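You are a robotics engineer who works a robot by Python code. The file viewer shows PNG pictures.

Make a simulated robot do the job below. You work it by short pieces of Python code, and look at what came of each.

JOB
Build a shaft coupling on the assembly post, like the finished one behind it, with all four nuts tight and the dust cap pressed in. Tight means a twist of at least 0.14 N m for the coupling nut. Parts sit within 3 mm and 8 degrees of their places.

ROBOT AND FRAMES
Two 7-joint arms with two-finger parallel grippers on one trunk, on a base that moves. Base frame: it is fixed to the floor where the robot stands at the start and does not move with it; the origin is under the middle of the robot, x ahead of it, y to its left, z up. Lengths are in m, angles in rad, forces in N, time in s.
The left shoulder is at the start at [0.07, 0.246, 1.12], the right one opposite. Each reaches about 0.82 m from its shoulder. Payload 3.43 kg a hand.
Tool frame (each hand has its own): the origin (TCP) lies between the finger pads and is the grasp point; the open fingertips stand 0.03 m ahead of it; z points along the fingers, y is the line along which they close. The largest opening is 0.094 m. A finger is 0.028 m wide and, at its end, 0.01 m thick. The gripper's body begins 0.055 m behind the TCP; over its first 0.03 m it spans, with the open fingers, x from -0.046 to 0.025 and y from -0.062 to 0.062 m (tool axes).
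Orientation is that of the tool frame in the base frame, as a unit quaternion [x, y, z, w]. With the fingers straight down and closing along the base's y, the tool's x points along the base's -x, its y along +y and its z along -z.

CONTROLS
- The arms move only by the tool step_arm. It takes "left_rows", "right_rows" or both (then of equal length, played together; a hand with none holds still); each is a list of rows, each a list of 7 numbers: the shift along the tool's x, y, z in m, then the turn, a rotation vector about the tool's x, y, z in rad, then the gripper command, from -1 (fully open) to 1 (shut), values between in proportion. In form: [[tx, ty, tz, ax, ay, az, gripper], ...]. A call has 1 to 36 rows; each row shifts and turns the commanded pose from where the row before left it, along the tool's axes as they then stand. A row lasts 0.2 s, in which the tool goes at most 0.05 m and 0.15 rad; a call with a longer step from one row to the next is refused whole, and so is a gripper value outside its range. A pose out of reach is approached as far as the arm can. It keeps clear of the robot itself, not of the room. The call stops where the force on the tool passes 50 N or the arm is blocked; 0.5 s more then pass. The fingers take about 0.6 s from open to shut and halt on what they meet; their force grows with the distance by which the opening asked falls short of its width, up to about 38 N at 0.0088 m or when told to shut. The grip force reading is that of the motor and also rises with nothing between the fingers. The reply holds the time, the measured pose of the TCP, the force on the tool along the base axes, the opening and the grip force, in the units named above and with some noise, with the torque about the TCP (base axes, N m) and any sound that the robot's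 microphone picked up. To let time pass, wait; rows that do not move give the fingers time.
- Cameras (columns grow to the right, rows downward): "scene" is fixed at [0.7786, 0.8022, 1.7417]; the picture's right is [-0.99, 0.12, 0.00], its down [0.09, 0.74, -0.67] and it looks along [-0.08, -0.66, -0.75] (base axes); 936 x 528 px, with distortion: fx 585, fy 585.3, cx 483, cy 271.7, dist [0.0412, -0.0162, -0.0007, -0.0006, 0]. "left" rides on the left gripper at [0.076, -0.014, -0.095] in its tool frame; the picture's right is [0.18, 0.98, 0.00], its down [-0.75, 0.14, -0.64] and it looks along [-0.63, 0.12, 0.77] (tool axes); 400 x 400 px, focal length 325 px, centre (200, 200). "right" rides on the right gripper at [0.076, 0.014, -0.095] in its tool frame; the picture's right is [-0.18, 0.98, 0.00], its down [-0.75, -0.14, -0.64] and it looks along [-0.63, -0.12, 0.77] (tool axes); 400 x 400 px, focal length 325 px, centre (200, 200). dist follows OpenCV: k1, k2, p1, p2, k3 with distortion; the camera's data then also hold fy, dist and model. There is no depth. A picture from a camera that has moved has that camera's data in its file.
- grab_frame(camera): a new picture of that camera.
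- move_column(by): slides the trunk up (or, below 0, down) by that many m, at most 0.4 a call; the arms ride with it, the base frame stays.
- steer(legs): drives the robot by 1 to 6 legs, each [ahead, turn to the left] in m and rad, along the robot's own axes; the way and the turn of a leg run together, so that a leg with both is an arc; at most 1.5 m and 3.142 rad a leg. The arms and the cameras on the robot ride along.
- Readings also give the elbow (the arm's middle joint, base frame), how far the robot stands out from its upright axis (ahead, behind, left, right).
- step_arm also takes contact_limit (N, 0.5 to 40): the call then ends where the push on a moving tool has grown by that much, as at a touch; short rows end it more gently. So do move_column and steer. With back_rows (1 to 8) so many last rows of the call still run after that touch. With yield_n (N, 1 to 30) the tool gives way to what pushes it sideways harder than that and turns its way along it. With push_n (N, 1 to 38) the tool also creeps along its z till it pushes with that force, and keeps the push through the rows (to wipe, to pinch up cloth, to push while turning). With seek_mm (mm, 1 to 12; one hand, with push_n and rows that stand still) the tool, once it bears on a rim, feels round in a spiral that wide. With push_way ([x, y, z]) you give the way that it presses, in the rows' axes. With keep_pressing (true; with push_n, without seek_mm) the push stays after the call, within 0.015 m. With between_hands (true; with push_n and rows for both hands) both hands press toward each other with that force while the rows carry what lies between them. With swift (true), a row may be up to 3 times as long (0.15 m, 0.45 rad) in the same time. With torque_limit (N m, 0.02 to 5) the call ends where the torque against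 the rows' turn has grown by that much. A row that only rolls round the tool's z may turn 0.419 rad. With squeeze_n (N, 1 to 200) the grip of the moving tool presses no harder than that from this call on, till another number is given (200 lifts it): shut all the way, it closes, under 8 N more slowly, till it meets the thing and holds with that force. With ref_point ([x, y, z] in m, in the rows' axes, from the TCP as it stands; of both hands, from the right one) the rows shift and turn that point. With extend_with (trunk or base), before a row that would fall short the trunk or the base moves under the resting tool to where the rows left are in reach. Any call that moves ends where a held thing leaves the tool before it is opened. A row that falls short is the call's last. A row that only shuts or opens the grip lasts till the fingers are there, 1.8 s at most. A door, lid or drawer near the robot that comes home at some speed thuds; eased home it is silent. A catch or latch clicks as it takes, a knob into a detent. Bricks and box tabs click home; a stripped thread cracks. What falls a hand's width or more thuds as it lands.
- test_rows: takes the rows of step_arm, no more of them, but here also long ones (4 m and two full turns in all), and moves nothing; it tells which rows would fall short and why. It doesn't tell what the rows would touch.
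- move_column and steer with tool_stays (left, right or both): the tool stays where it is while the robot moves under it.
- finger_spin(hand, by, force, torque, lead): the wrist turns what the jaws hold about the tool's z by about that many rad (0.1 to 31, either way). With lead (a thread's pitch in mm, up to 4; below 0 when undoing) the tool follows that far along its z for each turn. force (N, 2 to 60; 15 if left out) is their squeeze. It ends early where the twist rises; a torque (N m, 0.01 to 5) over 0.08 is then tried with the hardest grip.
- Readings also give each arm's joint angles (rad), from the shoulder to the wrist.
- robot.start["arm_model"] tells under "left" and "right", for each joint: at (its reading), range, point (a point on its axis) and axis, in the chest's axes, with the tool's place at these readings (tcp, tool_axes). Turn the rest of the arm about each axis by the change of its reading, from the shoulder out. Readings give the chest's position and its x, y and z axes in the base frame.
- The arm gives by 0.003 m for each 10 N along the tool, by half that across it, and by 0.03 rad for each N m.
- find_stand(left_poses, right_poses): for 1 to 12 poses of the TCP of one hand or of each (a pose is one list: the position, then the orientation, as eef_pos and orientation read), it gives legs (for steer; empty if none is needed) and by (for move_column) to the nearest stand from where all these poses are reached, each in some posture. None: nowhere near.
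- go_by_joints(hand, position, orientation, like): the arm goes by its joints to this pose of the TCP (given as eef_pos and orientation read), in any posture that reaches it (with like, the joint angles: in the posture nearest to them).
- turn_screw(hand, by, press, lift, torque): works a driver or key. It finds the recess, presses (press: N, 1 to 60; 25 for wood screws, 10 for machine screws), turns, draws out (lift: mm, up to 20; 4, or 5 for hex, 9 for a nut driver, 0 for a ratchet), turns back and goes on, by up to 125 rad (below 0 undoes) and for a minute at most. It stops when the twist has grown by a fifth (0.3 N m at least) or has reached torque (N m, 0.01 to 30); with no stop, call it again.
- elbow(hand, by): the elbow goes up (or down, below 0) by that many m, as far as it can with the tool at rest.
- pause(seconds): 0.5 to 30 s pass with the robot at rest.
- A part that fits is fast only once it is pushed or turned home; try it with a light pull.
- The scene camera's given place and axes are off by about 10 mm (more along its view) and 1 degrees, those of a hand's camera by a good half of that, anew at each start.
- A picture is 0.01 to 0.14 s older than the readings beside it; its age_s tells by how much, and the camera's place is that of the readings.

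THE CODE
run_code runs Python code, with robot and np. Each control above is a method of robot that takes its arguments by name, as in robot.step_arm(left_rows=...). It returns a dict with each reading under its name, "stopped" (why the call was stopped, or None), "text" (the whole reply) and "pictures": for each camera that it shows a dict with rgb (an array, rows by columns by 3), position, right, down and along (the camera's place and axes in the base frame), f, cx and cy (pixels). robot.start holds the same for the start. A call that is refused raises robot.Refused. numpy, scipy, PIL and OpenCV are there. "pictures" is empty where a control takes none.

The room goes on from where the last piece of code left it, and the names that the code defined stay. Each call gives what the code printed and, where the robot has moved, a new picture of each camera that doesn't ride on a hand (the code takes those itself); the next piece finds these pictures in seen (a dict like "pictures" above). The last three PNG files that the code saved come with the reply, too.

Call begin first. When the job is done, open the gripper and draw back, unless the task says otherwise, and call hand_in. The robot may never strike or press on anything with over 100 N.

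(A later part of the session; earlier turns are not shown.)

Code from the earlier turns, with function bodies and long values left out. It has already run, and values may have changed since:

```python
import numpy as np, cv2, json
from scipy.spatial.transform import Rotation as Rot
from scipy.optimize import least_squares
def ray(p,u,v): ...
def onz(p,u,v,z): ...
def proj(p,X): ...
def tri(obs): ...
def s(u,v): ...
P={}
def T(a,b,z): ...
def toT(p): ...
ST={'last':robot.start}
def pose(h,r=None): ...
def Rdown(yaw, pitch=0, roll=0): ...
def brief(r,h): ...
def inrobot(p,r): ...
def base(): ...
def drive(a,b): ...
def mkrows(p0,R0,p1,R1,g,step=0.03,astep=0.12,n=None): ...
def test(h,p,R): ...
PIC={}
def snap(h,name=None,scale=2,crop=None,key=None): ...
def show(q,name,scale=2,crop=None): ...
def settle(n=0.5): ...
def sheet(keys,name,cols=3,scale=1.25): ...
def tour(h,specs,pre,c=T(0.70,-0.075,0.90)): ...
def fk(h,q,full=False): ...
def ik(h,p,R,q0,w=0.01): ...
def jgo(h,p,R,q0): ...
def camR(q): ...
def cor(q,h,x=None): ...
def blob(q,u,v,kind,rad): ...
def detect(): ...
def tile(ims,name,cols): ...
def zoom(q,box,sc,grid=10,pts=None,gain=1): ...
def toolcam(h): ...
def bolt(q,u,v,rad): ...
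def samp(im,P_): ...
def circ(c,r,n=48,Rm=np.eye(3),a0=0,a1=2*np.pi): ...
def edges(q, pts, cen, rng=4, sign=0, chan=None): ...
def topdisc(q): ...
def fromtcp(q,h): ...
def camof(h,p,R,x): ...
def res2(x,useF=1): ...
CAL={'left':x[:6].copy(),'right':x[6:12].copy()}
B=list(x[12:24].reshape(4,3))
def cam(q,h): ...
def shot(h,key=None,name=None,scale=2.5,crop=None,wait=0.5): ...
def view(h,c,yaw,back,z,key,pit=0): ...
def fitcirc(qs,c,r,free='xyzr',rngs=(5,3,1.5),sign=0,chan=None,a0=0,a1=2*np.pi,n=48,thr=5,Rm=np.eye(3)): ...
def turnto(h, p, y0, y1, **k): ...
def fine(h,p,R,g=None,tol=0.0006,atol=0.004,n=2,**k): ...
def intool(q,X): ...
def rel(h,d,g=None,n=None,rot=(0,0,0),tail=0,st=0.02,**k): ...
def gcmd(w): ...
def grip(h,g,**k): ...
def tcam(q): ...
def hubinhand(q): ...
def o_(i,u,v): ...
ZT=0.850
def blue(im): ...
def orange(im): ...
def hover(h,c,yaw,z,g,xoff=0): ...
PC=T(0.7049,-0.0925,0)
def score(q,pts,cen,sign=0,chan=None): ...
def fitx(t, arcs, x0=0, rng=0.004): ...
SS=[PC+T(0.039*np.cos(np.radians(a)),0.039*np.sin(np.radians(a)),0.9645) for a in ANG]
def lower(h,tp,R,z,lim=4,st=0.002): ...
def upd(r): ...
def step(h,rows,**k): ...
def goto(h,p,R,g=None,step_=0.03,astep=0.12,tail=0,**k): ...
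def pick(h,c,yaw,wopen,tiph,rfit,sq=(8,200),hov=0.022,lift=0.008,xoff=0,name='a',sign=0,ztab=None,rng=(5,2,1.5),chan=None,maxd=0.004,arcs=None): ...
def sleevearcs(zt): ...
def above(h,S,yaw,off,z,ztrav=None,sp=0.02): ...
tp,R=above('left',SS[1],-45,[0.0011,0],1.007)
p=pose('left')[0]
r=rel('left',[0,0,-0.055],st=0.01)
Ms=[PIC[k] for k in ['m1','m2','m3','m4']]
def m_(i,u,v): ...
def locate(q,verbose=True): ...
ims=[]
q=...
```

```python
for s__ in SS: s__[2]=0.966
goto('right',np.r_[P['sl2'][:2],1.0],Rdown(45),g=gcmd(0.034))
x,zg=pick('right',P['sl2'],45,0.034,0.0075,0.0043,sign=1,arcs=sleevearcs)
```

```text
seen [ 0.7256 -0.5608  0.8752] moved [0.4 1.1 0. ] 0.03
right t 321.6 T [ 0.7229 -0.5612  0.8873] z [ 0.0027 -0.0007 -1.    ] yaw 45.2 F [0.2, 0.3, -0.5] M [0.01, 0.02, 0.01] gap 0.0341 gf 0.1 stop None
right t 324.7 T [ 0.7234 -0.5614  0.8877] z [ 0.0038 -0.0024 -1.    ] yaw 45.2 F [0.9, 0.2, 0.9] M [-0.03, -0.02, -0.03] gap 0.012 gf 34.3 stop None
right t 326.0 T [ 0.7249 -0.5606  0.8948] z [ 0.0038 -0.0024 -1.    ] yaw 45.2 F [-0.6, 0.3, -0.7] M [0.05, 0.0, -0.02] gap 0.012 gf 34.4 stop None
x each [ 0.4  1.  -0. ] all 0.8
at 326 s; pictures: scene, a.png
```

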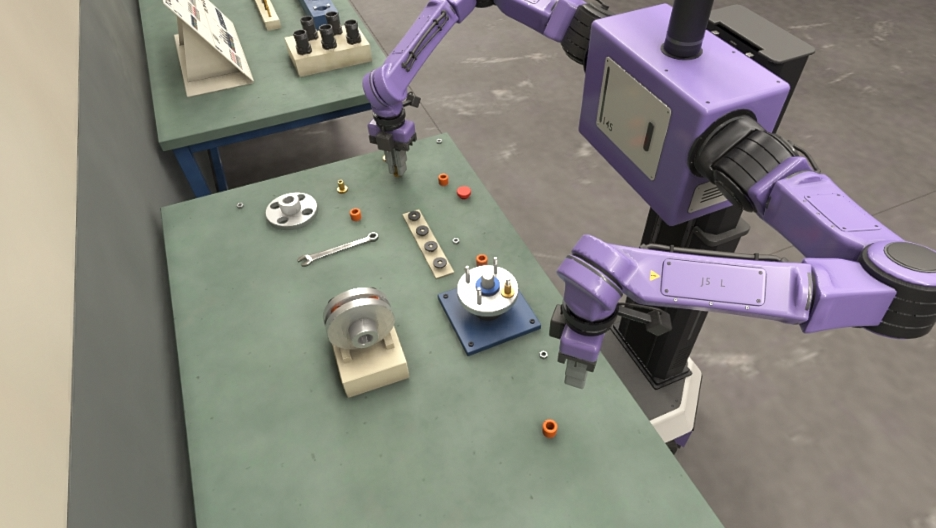

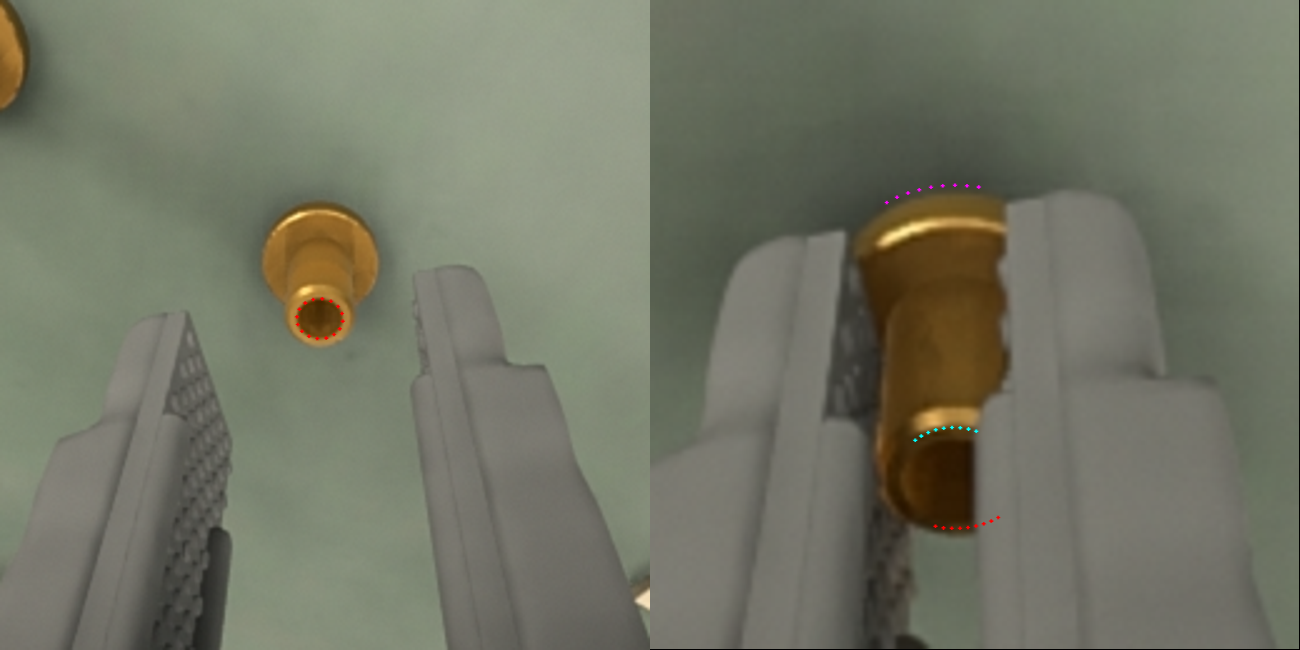

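```python
def sleevearcs(zt): return [(zt,0.006,np.pi,0.45,-1,orange),(zt+0.025,0.012,0,0.35,-1,orange)]
def align(h,tp,R,z,tol=0.0007,n=3):
    for i in range(n+1):
        q=locate(shot(h),False);p,R1=q['tcp'];d=R1.T@(tp+[0,0,z]-p)
        print('align',(d*1000).round(1),'tilt',(R1[:2,2]*1000).round(0))
        if np.hypot(*d[:2])<tol or i==n: break
        rv=Rot.from_matrix(R1.T@R).as_rotvec()
        rel(h,[d[0]*0.85,d[1]*0.85,d[2]*0.7],rot=rv*0.6 if np.linalg.norm(rv)>0.005 else (0,0,0),n=1,tail=1)
    return q,d
def down(h,dz,lim,d=(0,0),st=0.002):
    r=rel(h,[d[0],d[1],dz],st=st,contact_limit=lim);r2=settle()
    z=pose(h)[0][2];print('down: z %.4f'%z,'stop',bool(r['stopped']),'F',r2[h+'_mean force'],'gap',r2[h+'_finger_gap']);return z,bool(r['stopped'])
def insert(h,S,yaw,x,zb,seat,ztop=None,name='a',seek=3):
    # zb: part's underside in the tool's z; seat: height of the face it lands on
    ztop=S[2] if ztop is None else ztop
    tp,R=above(h,S,yaw,[x,0],ztop+zb+0.004,ztrav=max(0.966+zb+0.018,1.015))
    q,d=align(h,tp,R,ztop+zb+0.004)
    ims=[zoom(q,(50,0,350,300),2.2,0,[proj(q,SS),proj(q,B),proj(q,circ(PC+[0,0,0.925],0.0552))])]
    z,st=down(h,0.014,3)
    if st and z>ztop+zb-0.004:
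        q=locate(shot(h));print('at touch',(R.T@(tp-q['tcp'][0])*1000).round(1)[:2])
        r=rel(h,[0,0,0],n=3,push_n=6,seek_mm=seek);z=pose(h)[0][2];print('seek z',z)
    if z<ztop+zb-0.004 and z>seat+zb+0.0015:
        z,st=down(h,z-(seat+zb)+0.004,6)
    q=shot(h,wait=0);ims.append(zoom(q,(50,0,350,300),2.2,0));tile(ims,name,2)
    print('over the seat by %.1f mm'%((z-seat-zb)*1000));return z-seat-zb
e=insert('right',SS[0],45,-0.0003,0.0372,0.925)
```

```text
align [-1.6 -0.4 -0.5] tilt [ 3. -5.]
align [ 0.2 -0.4 -0.1] tilt [6. 6.]
down: z 0.9934 stop False F [0.52, -0.08, -0.65] gap 0.012
down: z 0.9634 stop True F [0.39, -1.11, 1.01] gap 0.012
over the seat by 1.2 mm
at 344 s; pictures: scene, a.png
```

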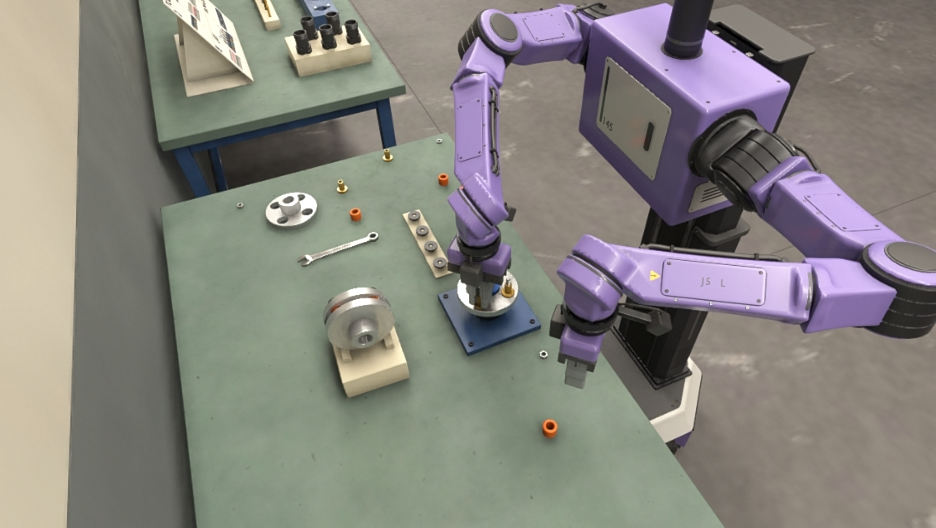

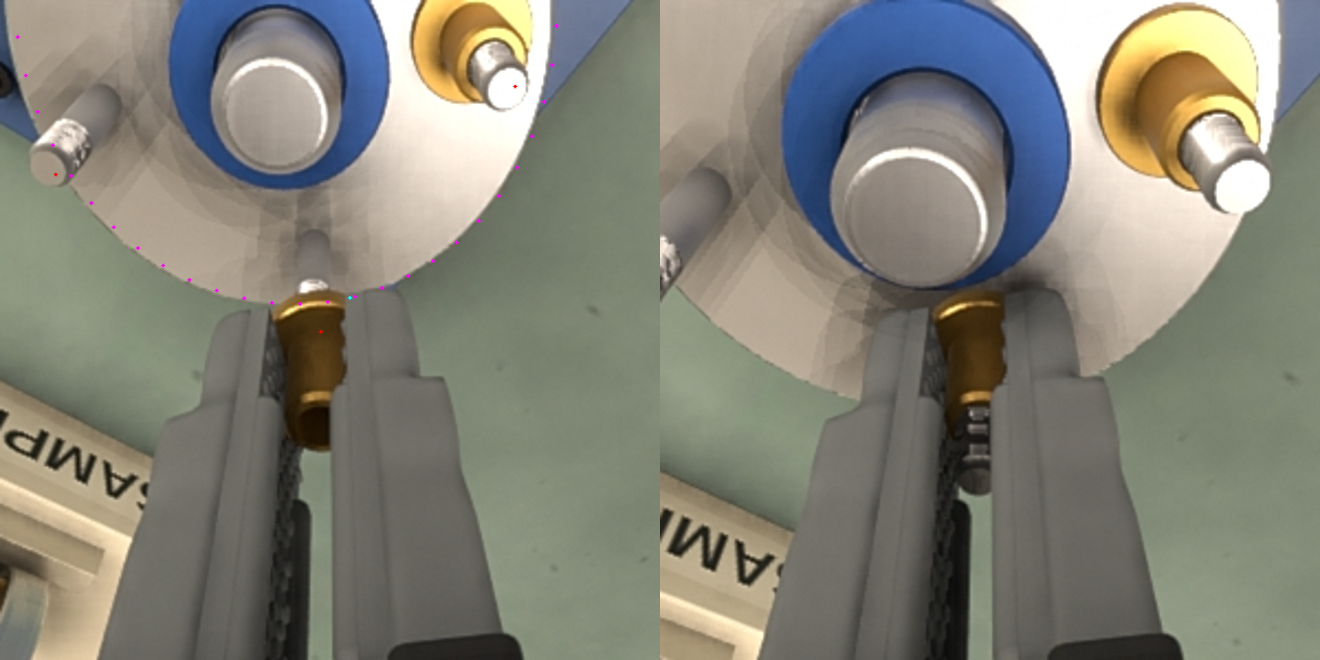

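```python
ZH=0.9258
def release(h,w,up=0.055):
    r=grip(h,gcmd(w));r=rel(h,[0,0,-up],st=0.01);return r
release('right',0.026)
goto('right',np.r_[P['sl1'][:2],1.02],Rdown(45),g=gcmd(0.034))
x,zg=pick('right',P['sl1'],45,0.034,0.0075,0.0043,sign=1,arcs=sleevearcs,name='a')
e=insert('right',SS[2],45,x,(zg+0.8865)/2-ZT,ZH,name='b')
```

```text
seen [ 0.7262 -0.6375  0.8752] moved [0.9 0.9 0. ] 0.03
right t 356.4 T [ 0.7262 -0.6374  0.8868] z [ 0.0007  0.0027 -1.    ] yaw 45.3 F [-0.3, -0.4, -0.2] M [-0.03, 0.0, 0.04] gap 0.0341 gf 0.2 stop None
right t 359.2 T [ 0.7261 -0.6371  0.8869] z [ 0.0007  0.0027 -1.    ] yaw 45.3 F [0.0, -0.2, -0.2] M [0.02, 0.03, -0.03] gap 0.0121 gf 34.5 stop None
right t 360.6 T [ 0.7259 -0.6371  0.8946] z [ 0.0007  0.0027 -1.    ] yaw 45.3 F [0.0, -0.5, 0.5] M [0.01, -0.03, -0.01] gap 0.0121 gf 34.3 stop None
x each [-0.   0.2] all 0.2
align [ 0.8 -0.7  2.3] tilt [-0. -2.]
align [ 0.  -0.1  0.7] tilt [-1. -1.]
down: z 0.9941 stop False F [1.14, -0.62, -0.11] gap 0.0121
down: z 0.9620 stop True F [-0.03, -0.04, 0.58] gap 0.0121
over the seat by -0.5 mm
at 379 s; pictures: scene, a.png, b.png
```

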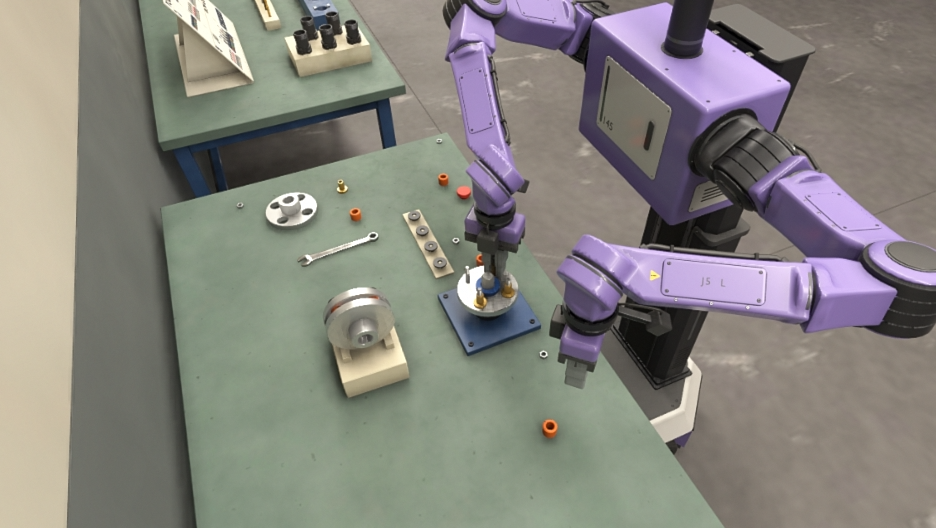

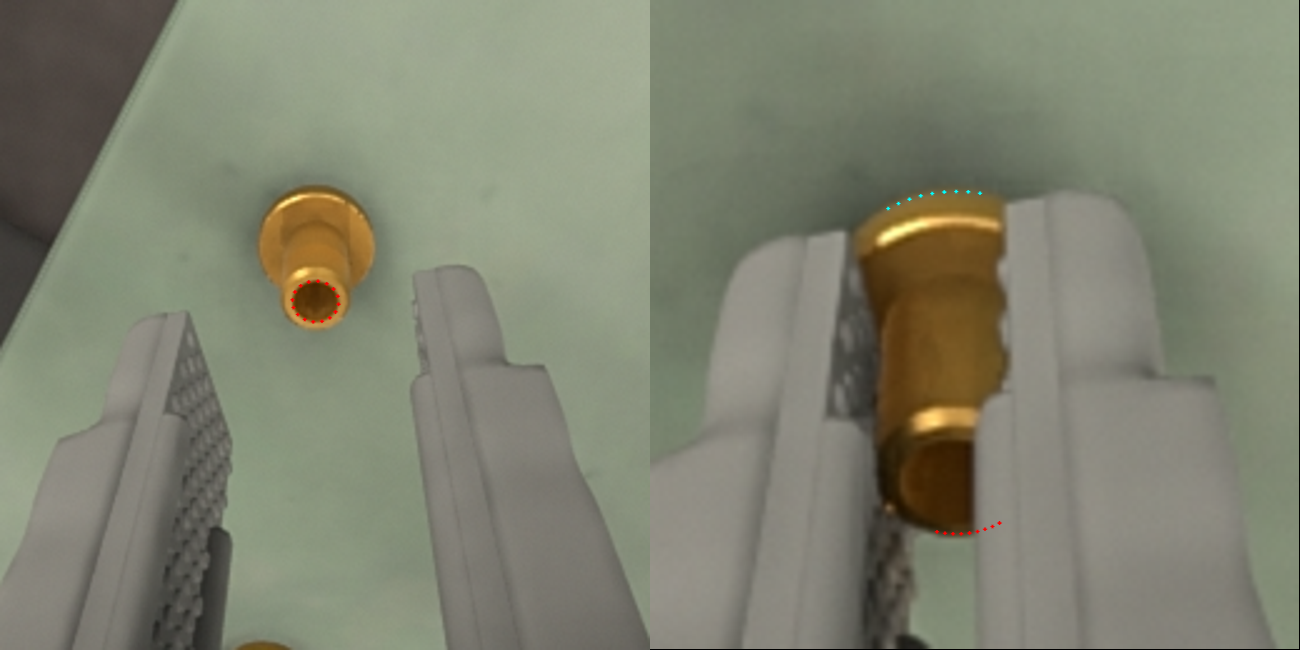

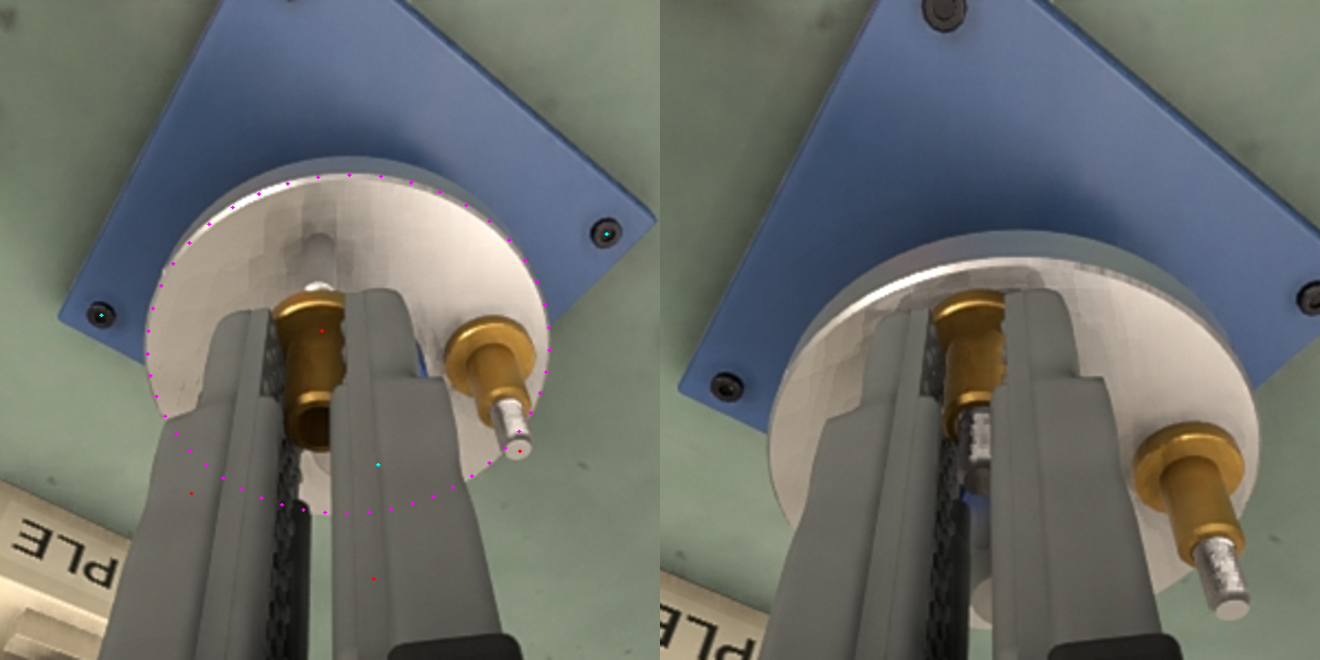

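```python
release('right',0.026)
goto('right',np.r_[P['sl3'][:2],1.02],Rdown(45),g=gcmd(0.034))
x,zg=pick('right',P['sl3'],45,0.034,0.0075,0.0043,sign=1,arcs=sleevearcs,name='a')
goto('right',np.r_[P['sl3'][:2],1.02],Rdown(45),step_=0.012)
goto('right',T(0.73,-0.3,1.02),Rdown(90),step_=0.02)
print(test('right',SS[3]+[0,0,0.04],Rdown(135)))
e=insert('right',SS[3],135,x,(zg+0.8865)/2-ZT,ZH,name='b')
```

```text
seen [ 0.8609 -0.5679  0.8752] moved [ 1.3 -0.5  0. ] 0.01
right t 390.5 T [ 0.8605 -0.5675  0.8859] z [-0.0007 -0.0027 -1.    ] yaw 44.9 F [-0.3, -0.3, -0.4] M [0.02, 0.0, -0.03] gap 0.034 gf 0.0 stop None
right t 393.4 T [ 0.8621 -0.5687  0.8851] z [-0.0007 -0.0027 -1.    ] yaw 44.9 F [-0.9, 0.8, 0.6] M [0.0, 0.04, -0.04] gap 0.0117 gf 37.5 stop None
right t 394.8 T [ 0.861  -0.5678  0.8935] z [-0.0007 -0.0027 -1.    ] yaw 44.9 F [-0.6, -0.3, 0.7] M [0.04, 0.02, 0.02] gap 0.0117 gf 37.0 stop None
x each [-0.2  0.5] all 0.5
every row is in reach
align [ 0.5 -0.2 -0.6] tilt [-4. -7.]
down: z 0.9913 stop False F [-0.28, 1.1, 0.04] gap 0.0117
down: z 0.9607 stop True F [0.16, -0.14, 0.67] gap 0.0117
over the seat by -0.9 mm
at 412 s; pictures: scene, a.png, b.png
```

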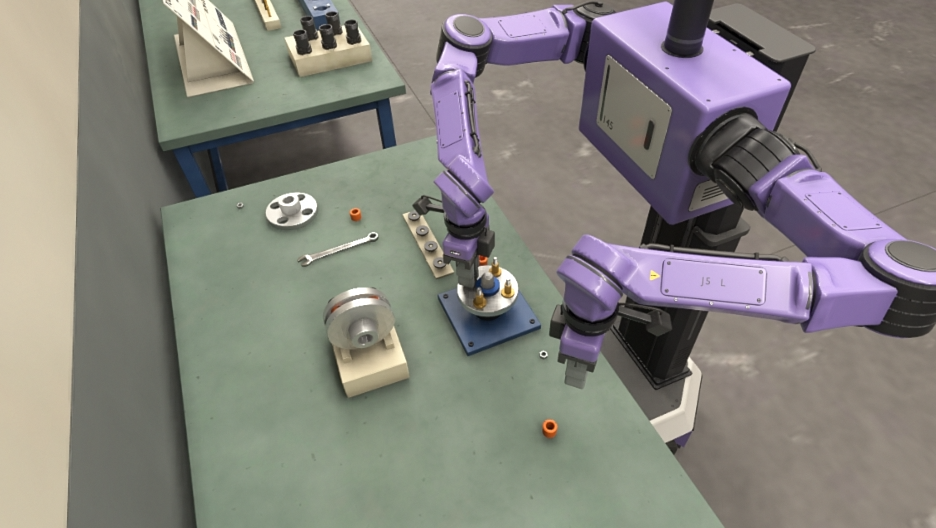

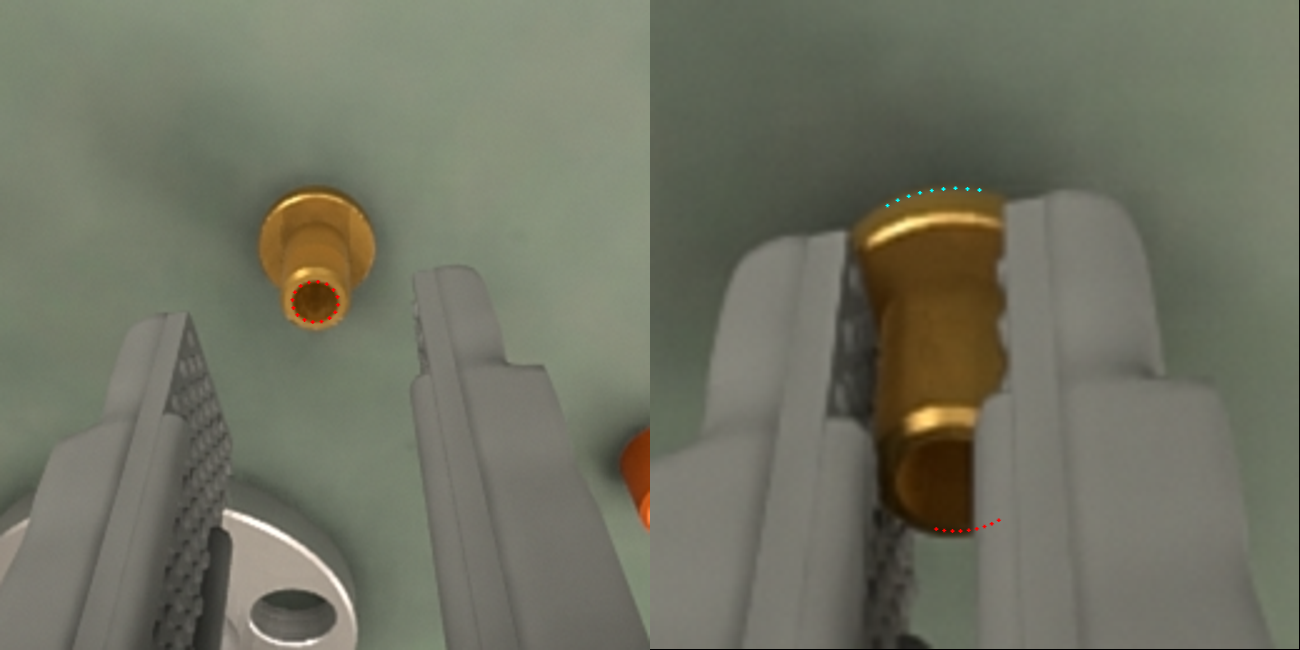

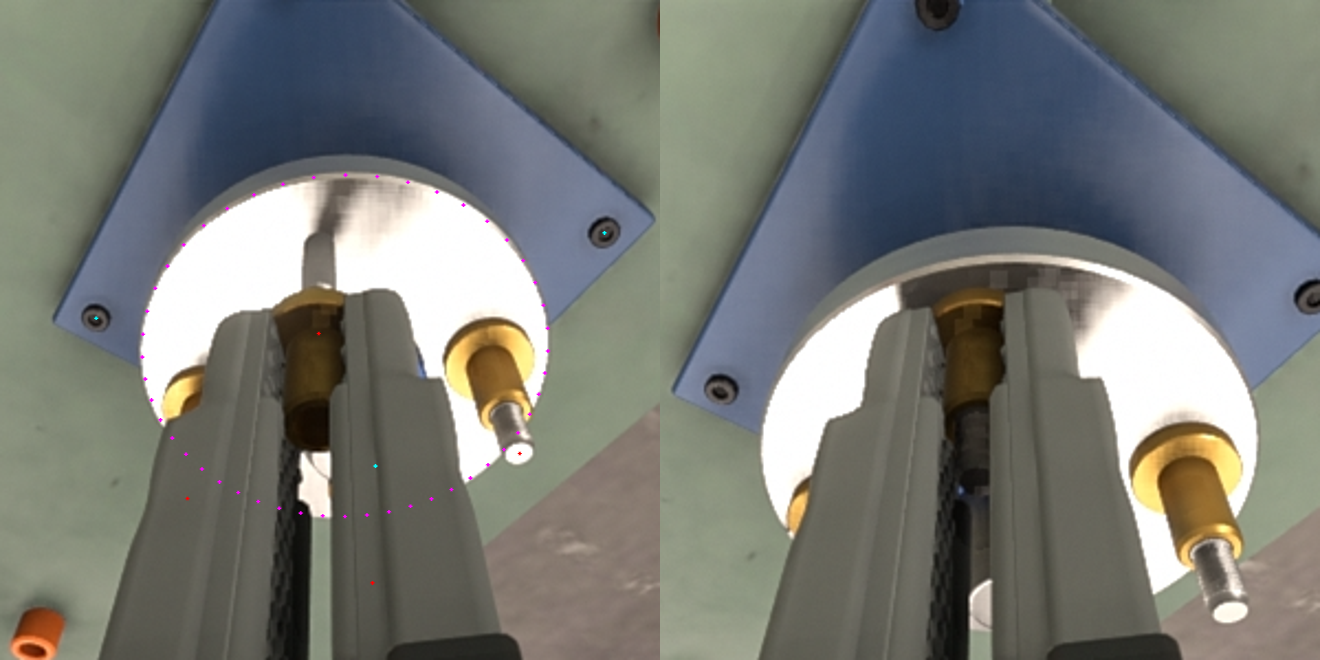

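```python
release('right',0.026)
goto('right',np.r_[P['b3'][:2],1.02],Rdown(70),g=gcmd(0.04))
def busharcs(zt): return [(zt,0.0106,np.pi,0.6,-1,orange),(zt,0.0069,np.pi,0.7,1,orange),(zt,0.0069,0,0.7,1,orange),(zt+0.0205,0.0106,0,0.6,-1,orange)]
x,zg=pick('right',P['b3'],70,0.040,0.005,0.0069,sign=1,chan=orange,arcs=busharcs,name='a',sq=(8,25))
```

```text
seen [ 0.6619 -0.2147  0.8707] moved [-1.   3.4  0. ] 0.35
right t 423.0 T [ 0.6642 -0.2123  0.8834] z [-0.0015 -0.0042 -1.    ] yaw 69.8 F [0.1, -0.3, 0.2] M [0.0, 0.02, -0.01] gap 0.0399 gf 0.0 stop None
right t 425.6 T [ 0.6644 -0.2122  0.8829] z [-0.0029 -0.0028 -1.    ] yaw 70.2 F [-0.3, 0.4, 0.4] M [0.03, 0.03, 0.0] gap 0.0219 gf 22.6 stop None
right t 426.9 T [ 0.6623 -0.2135  0.8905] z [-0.0029 -0.0028 -1.    ] yaw 70.2 F [0.0, -0.6, 0.4] M [-0.02, -0.03, 0.04] gap 0.0219 gf 21.9 stop None
x each [1.6 3.9 2.4 1.5] all 1.9
at 427 s; pictures: scene, a.png
```

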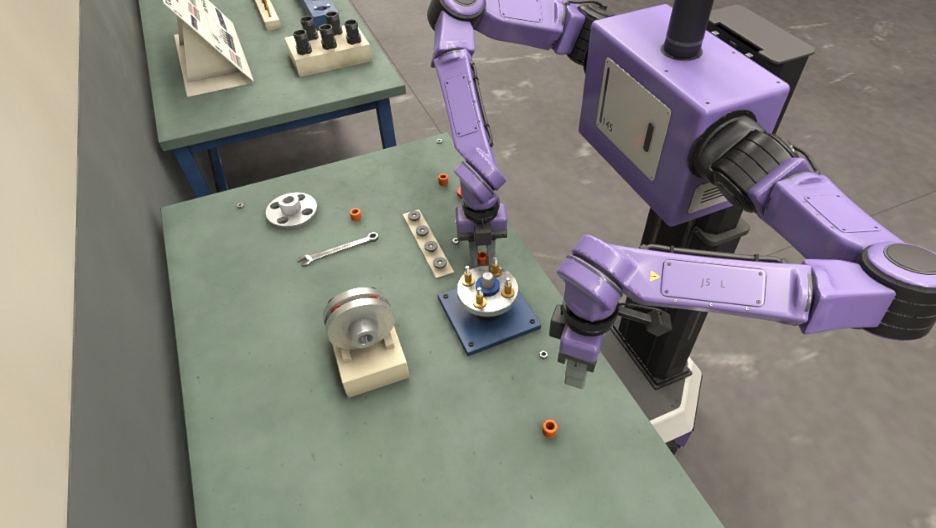

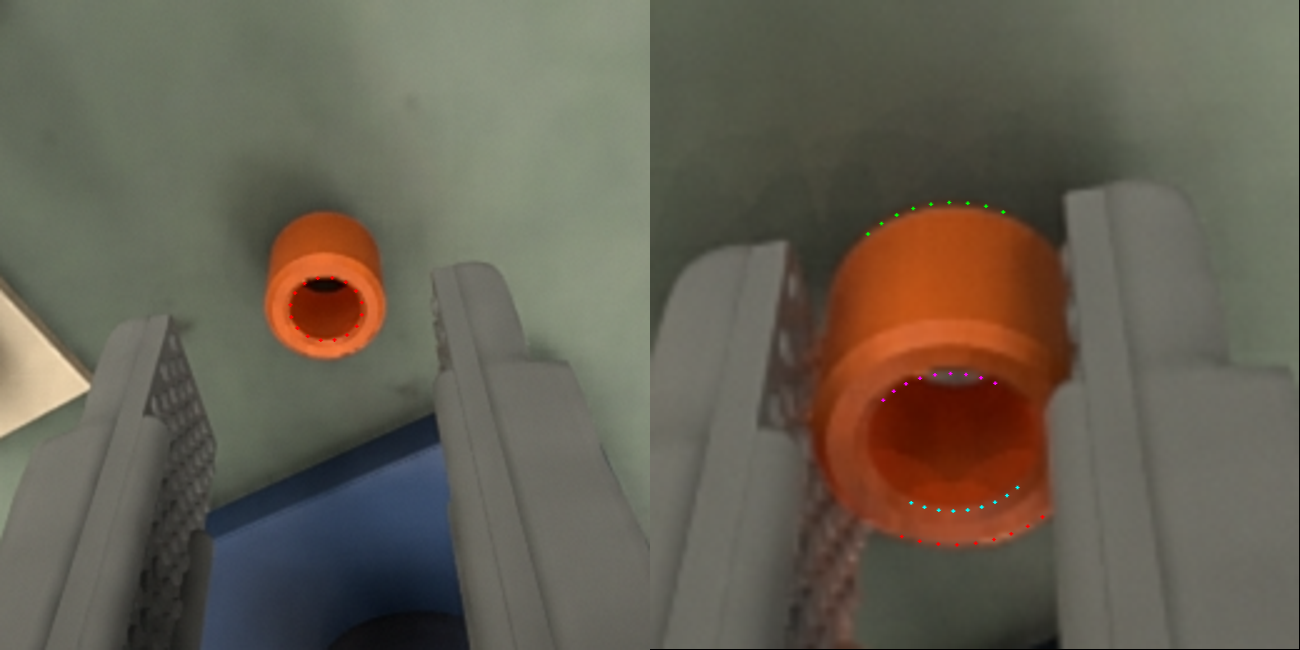

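```python
def insbush(h,S,yaw,x,zb,name='b'):
    tp,R=above(h,S,yaw,[x,0],0.966+zb+0.004,ztrav=1.02)
    q,d=align(h,tp,R,0.966+zb+0.004)
    ims=[zoom(q,(50,0,350,300),2.2,0,[proj(q,SS),proj(q,B),proj(q,circ(PC+[0,0,0.925],0.0552))])]
    z,st=down(h,0.028,3)
    if st:
        q=locate(shot(h));print('at touch',(R.T@(tp-q['tcp'][0])*1000).round(1)[:2],'underside at',z-zb)
    else:
        z,st=down(h,0.018,6)
    q=shot(h,wait=0);ims.append(zoom(q,(50,0,350,300),2.2,0));tile(ims,name,2)
    print('underside over the hub face by %.1f mm'%((z-ZH-zb)*1000));return z-ZH-zb
e=insbush('right',SS[2],45,0.002,0.0333)
```

```text
align [ 1.2 -1.1 -0.6] tilt [-6. -1.]
align [ 0.7 -0.7 -0.9] tilt [ 3. -3.]
align [-0.2 -0.3 -0. ] tilt [-4. -0.]
down: z 0.9763 stop False F [0.18, 0.03, 0.23] gap 0.0219
down: z 0.9654 stop True F [-0.03, 0.26, 0.54] gap 0.0219
underside over the hub face by 6.3 mm
at 442 s; pictures: scene, b.png
```

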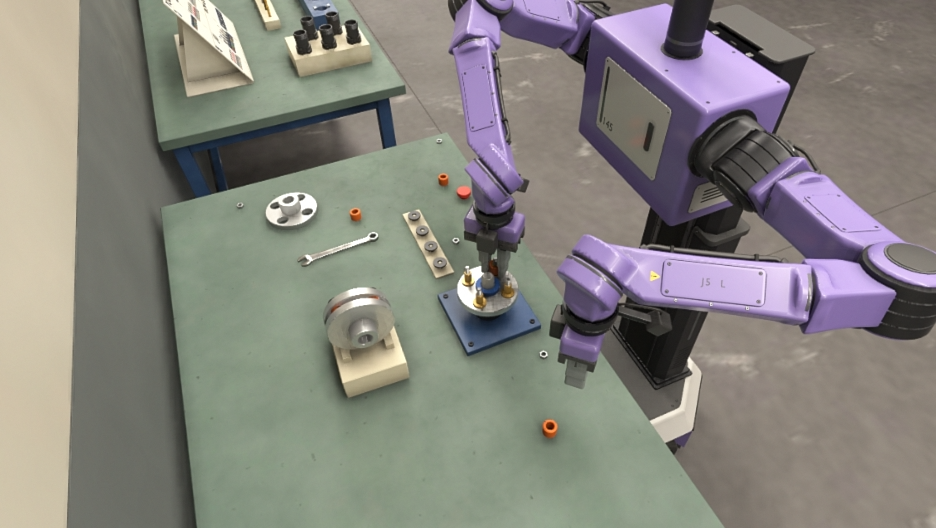

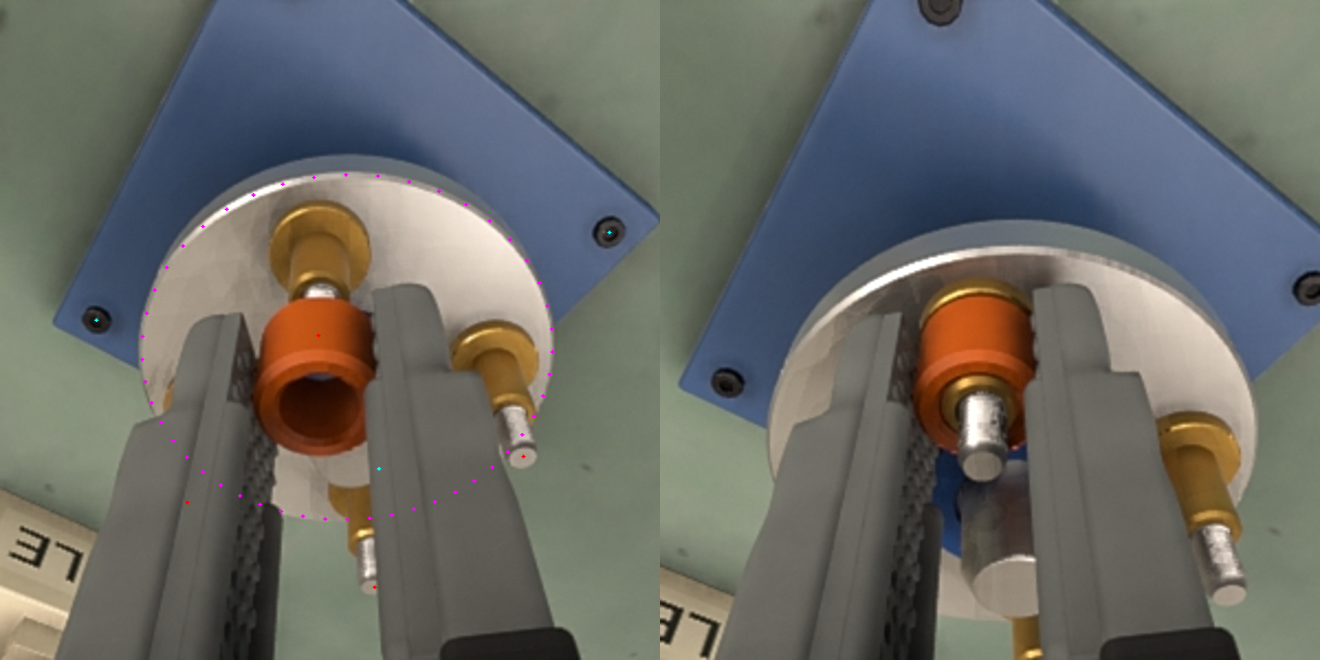

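```python
def press(h,n=10,rows=5):
    r=rel(h,[0,0,0],n=rows,push_n=n);z=pose(h)[0][2];print('press z %.4f'%z,r.get(h+'_mean force'));return z
press('right')
release('right',0.034)
goto('right',np.r_[P['b2'][:2],1.02],Rdown(45),g=gcmd(0.04))
def busharcs(zt): return [(zt,0.0106,np.pi,0.6,-1,orange),(zt+0.0205,0.0106,0,0.6,-1,orange)]
x,zg=pick('right',P['b2'],45,0.040,0.005,0.0069,sign=1,chan=orange,arcs=busharcs,name='a',sq=(8,200),maxd=0.005)
e=insbush('right',SS[0],45,x,(zg+0.884)/2-ZT)
```

```text
press z 0.9653 [0.06, -1.02, 8.43]
seen [ 0.8587 -0.4624  0.8707] moved [ 2.5 -0.1  0. ] 0.03
right t 454.6 T [ 0.8579 -0.46    0.8828] z [-0.0058 -0.0059 -1.    ] yaw 45.4 F [-0.1, -0.1, -0.5] M [-0.01, -0.03, 0.01] gap 0.0401 gf 0.1 stop None
right t 457.2 T [ 0.8579 -0.4601  0.8828] z [-0.0058 -0.0059 -1.    ] yaw 45.4 F [1.0, 0.3, 0.2] M [0.0, -0.01, 0.0] gap 0.0217 gf 36.9 stop None
right t 458.6 T [ 0.8573 -0.462   0.8929] z [-0.0058 -0.0059 -1.    ] yaw 45.4 F [0.5, -0.7, 0.0] M [-0.05, 0.0, -0.02] gap 0.0217 gf 36.6 stop None
x each [-0.4 -0.4] all -0.4
align [-0.8  1.2 -0.6] tilt [1. 3.]
align [ 1.  -0.6  2.1] tilt [1. 3.]
align [-0.1  0.6 -0.1] tilt [1. 3.]
down: z 0.9750 stop False F [-0.1, -0.03, 0.13] gap 0.0217
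down: z 0.9641 stop True F [-0.02, -0.09, 0.75] gap 0.0217
underside over the hub face by 4.9 mm
at 476 s; pictures: scene, a.png, b.png
```

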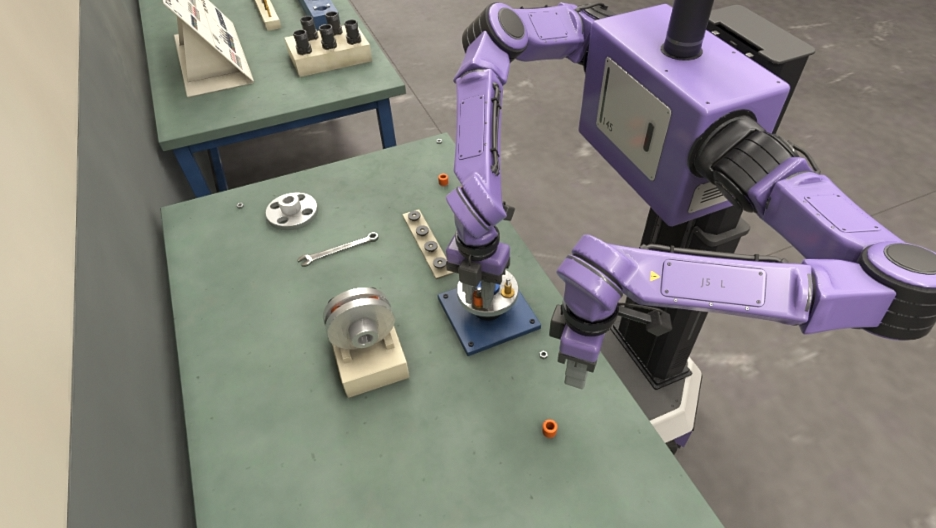

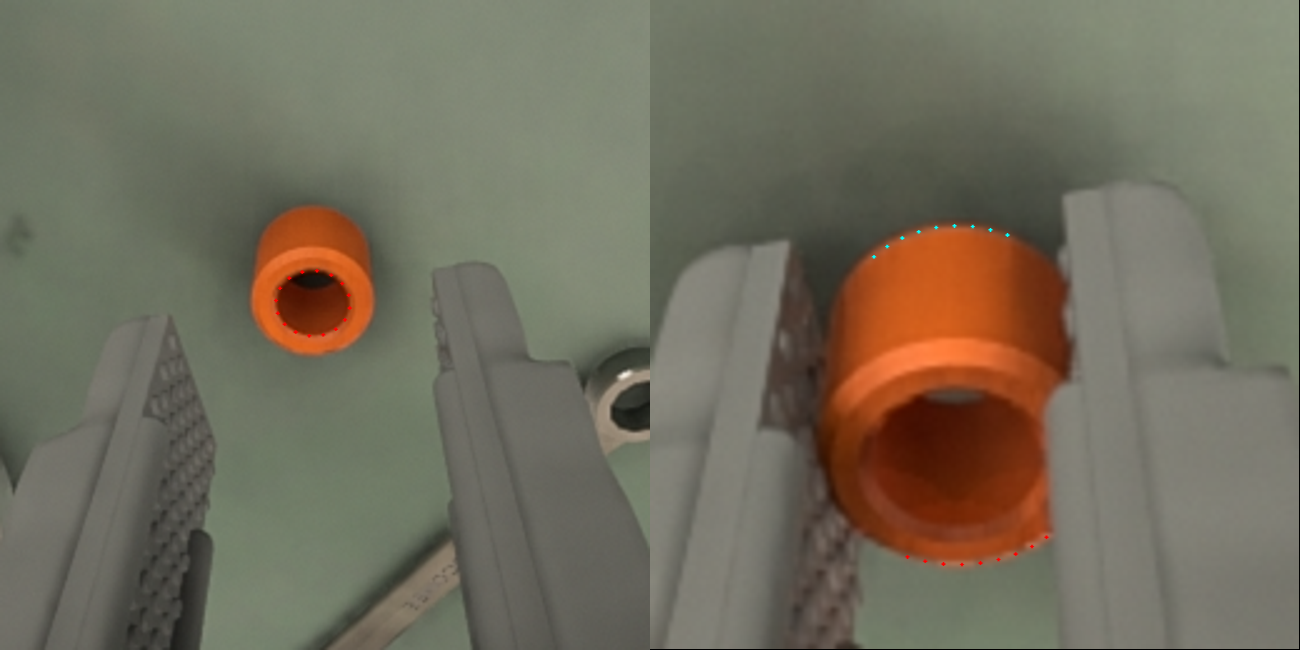

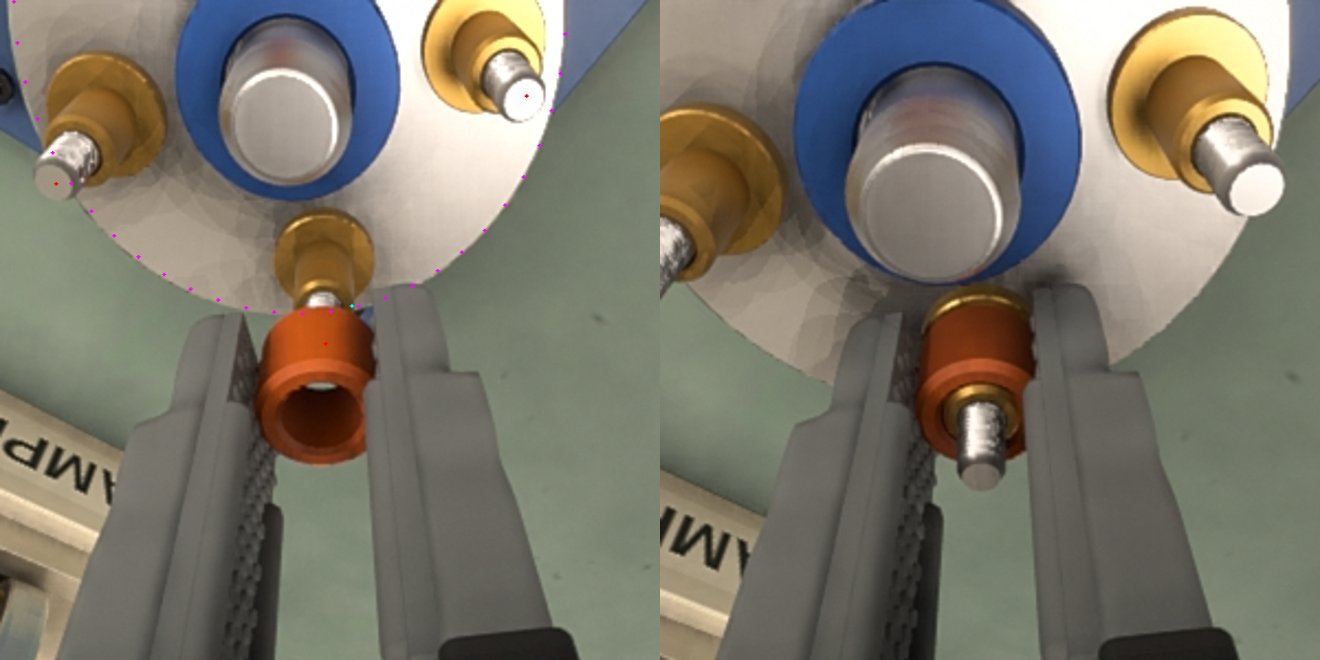

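```python
press('right',8,4)
release('right',0.034)
goto('right',np.r_[P['b1'][:2],1.02],Rdown(70),g=gcmd(0.04))
x,zg=pick('right',P['b1'],70,0.040,0.005,0.0069,sign=1,chan=orange,arcs=busharcs,name='a',sq=(8,200),maxd=0.005)
goto('right',np.r_[P['b1'][:2],1.02],Rdown(70),step_=0.012)
e=insbush('right',SS[3],135,x,(zg+0.884)/2-ZT)
```

```text
press z 0.9640 [0.22, -0.23, 6.21]
seen [ 0.6363 -0.4918  0.8707] moved [-0.3  2.1  0. ] 0.22
right t 490.7 T [ 0.6359 -0.4922  0.8837] z [-0.0084  0.003  -1.    ] yaw 70.0 F [-0.2, 0.6, -0.1] M [-0.02, 0.0, -0.01] gap 0.0402 gf 0.0 stop None
right t 493.3 T [ 0.6353 -0.4911  0.8836] z [-0.0084  0.003  -1.    ] yaw 70.0 F [0.8, -0.2, 0.6] M [0.03, -0.03, 0.01] gap 0.0217 gf 37.5 stop None
right t 495.1 T [ 0.6358 -0.4907  0.8915] z [-0.0084  0.003  -1.    ] yaw 70.0 F [-0.8, -1.1, 0.1] M [-0.02, -0.04, 0.02] gap 0.0217 gf 37.7 stop None
x each [-0.5 -0.1] all -0.3
align [0.7 1.1 0.8] tilt [ 4. -3.]
align [-0.9 -0.1  0.2] tilt [-3.  1.]
align [-0.1  0.4  0.1] tilt [-4. -0.]
down: z 0.9837 stop True F [-0.24, 0.25, -0.07] gap 0.0217
locate 2 screws [-0.2 -0.  -0.2] [-0.2  0.2 -0.6]
at touch [0.7 0.5] underside at 0.9499
underside over the hub face by 24.1 mm
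at 510 s; pictures: scene, a.png, b.png
```

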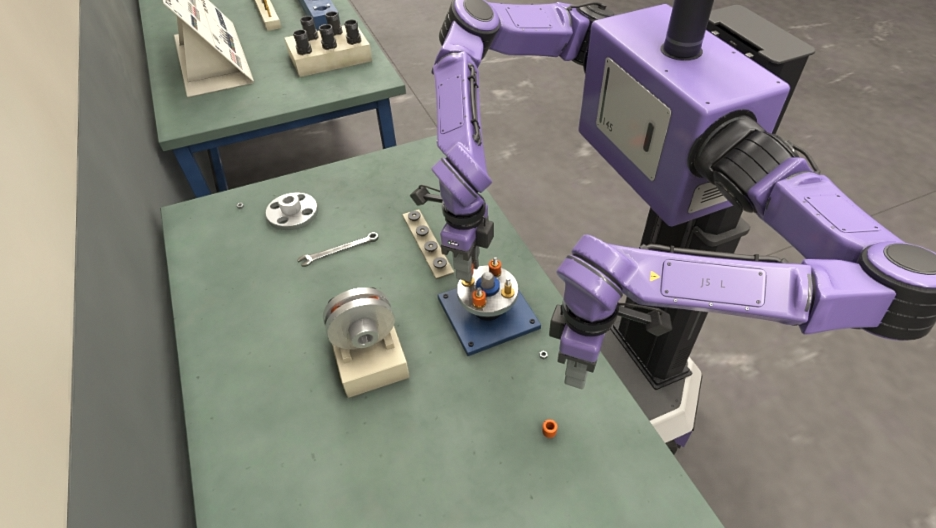

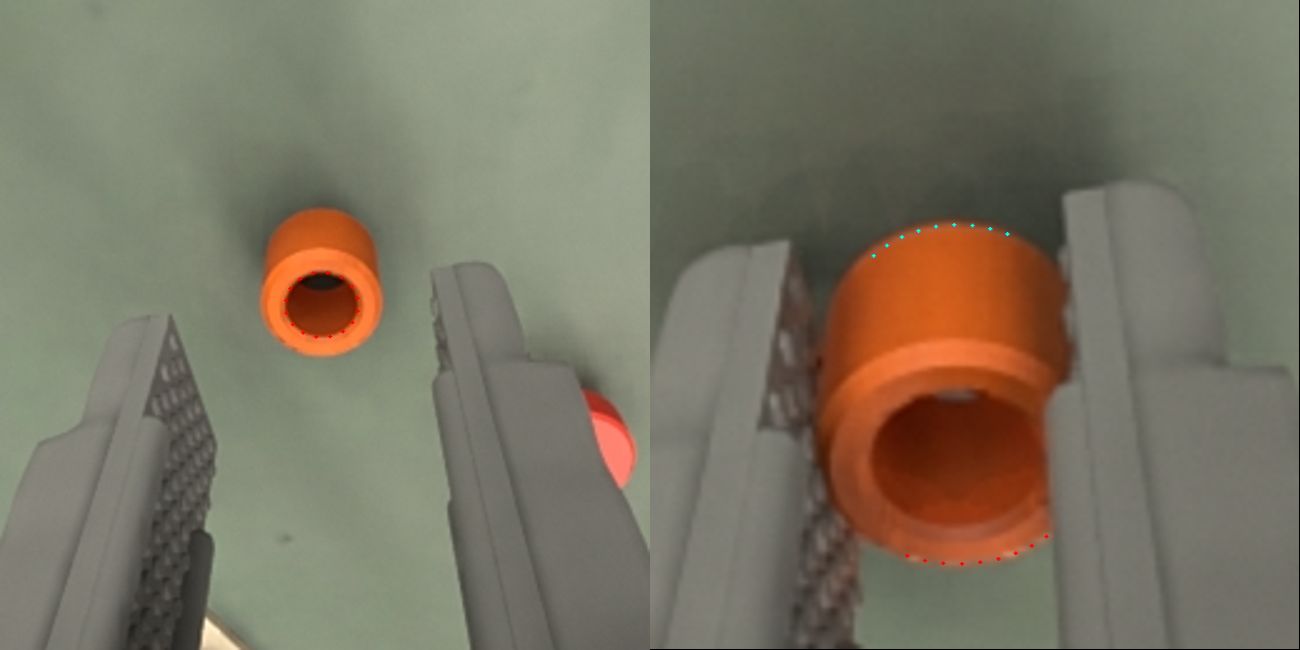

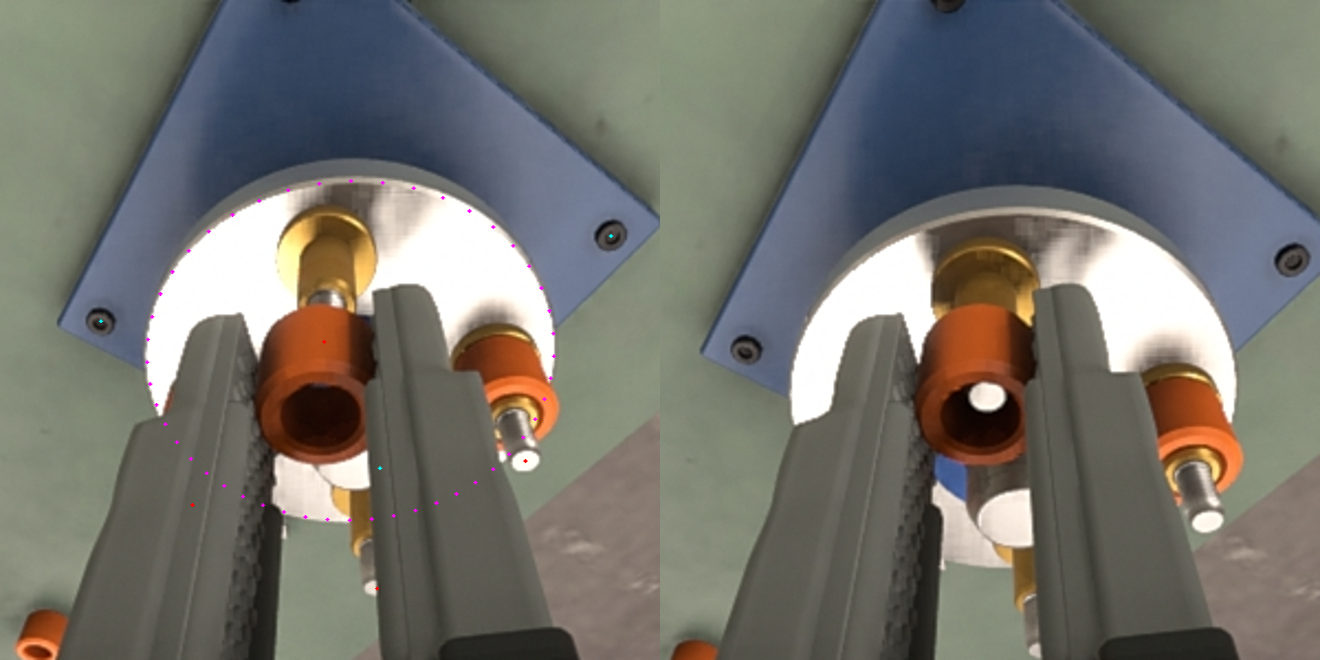

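```python
rel('right',[0.0008,0.001,-0.001],n=1,tail=1)
z,st=down('right',0.024,4)
print('underside',z-0.0338-ZH)
q=shot('right',wait=0);tile([zoom(q,(50,0,350,300),2.5,0)],'a',1)
```

```text
down: z 0.9631 stop True F [0.32, 0.16, 0.85] gap 0.0217
underside 0.0035000000000000586
at 514 s; pictures: scene, a.png
```

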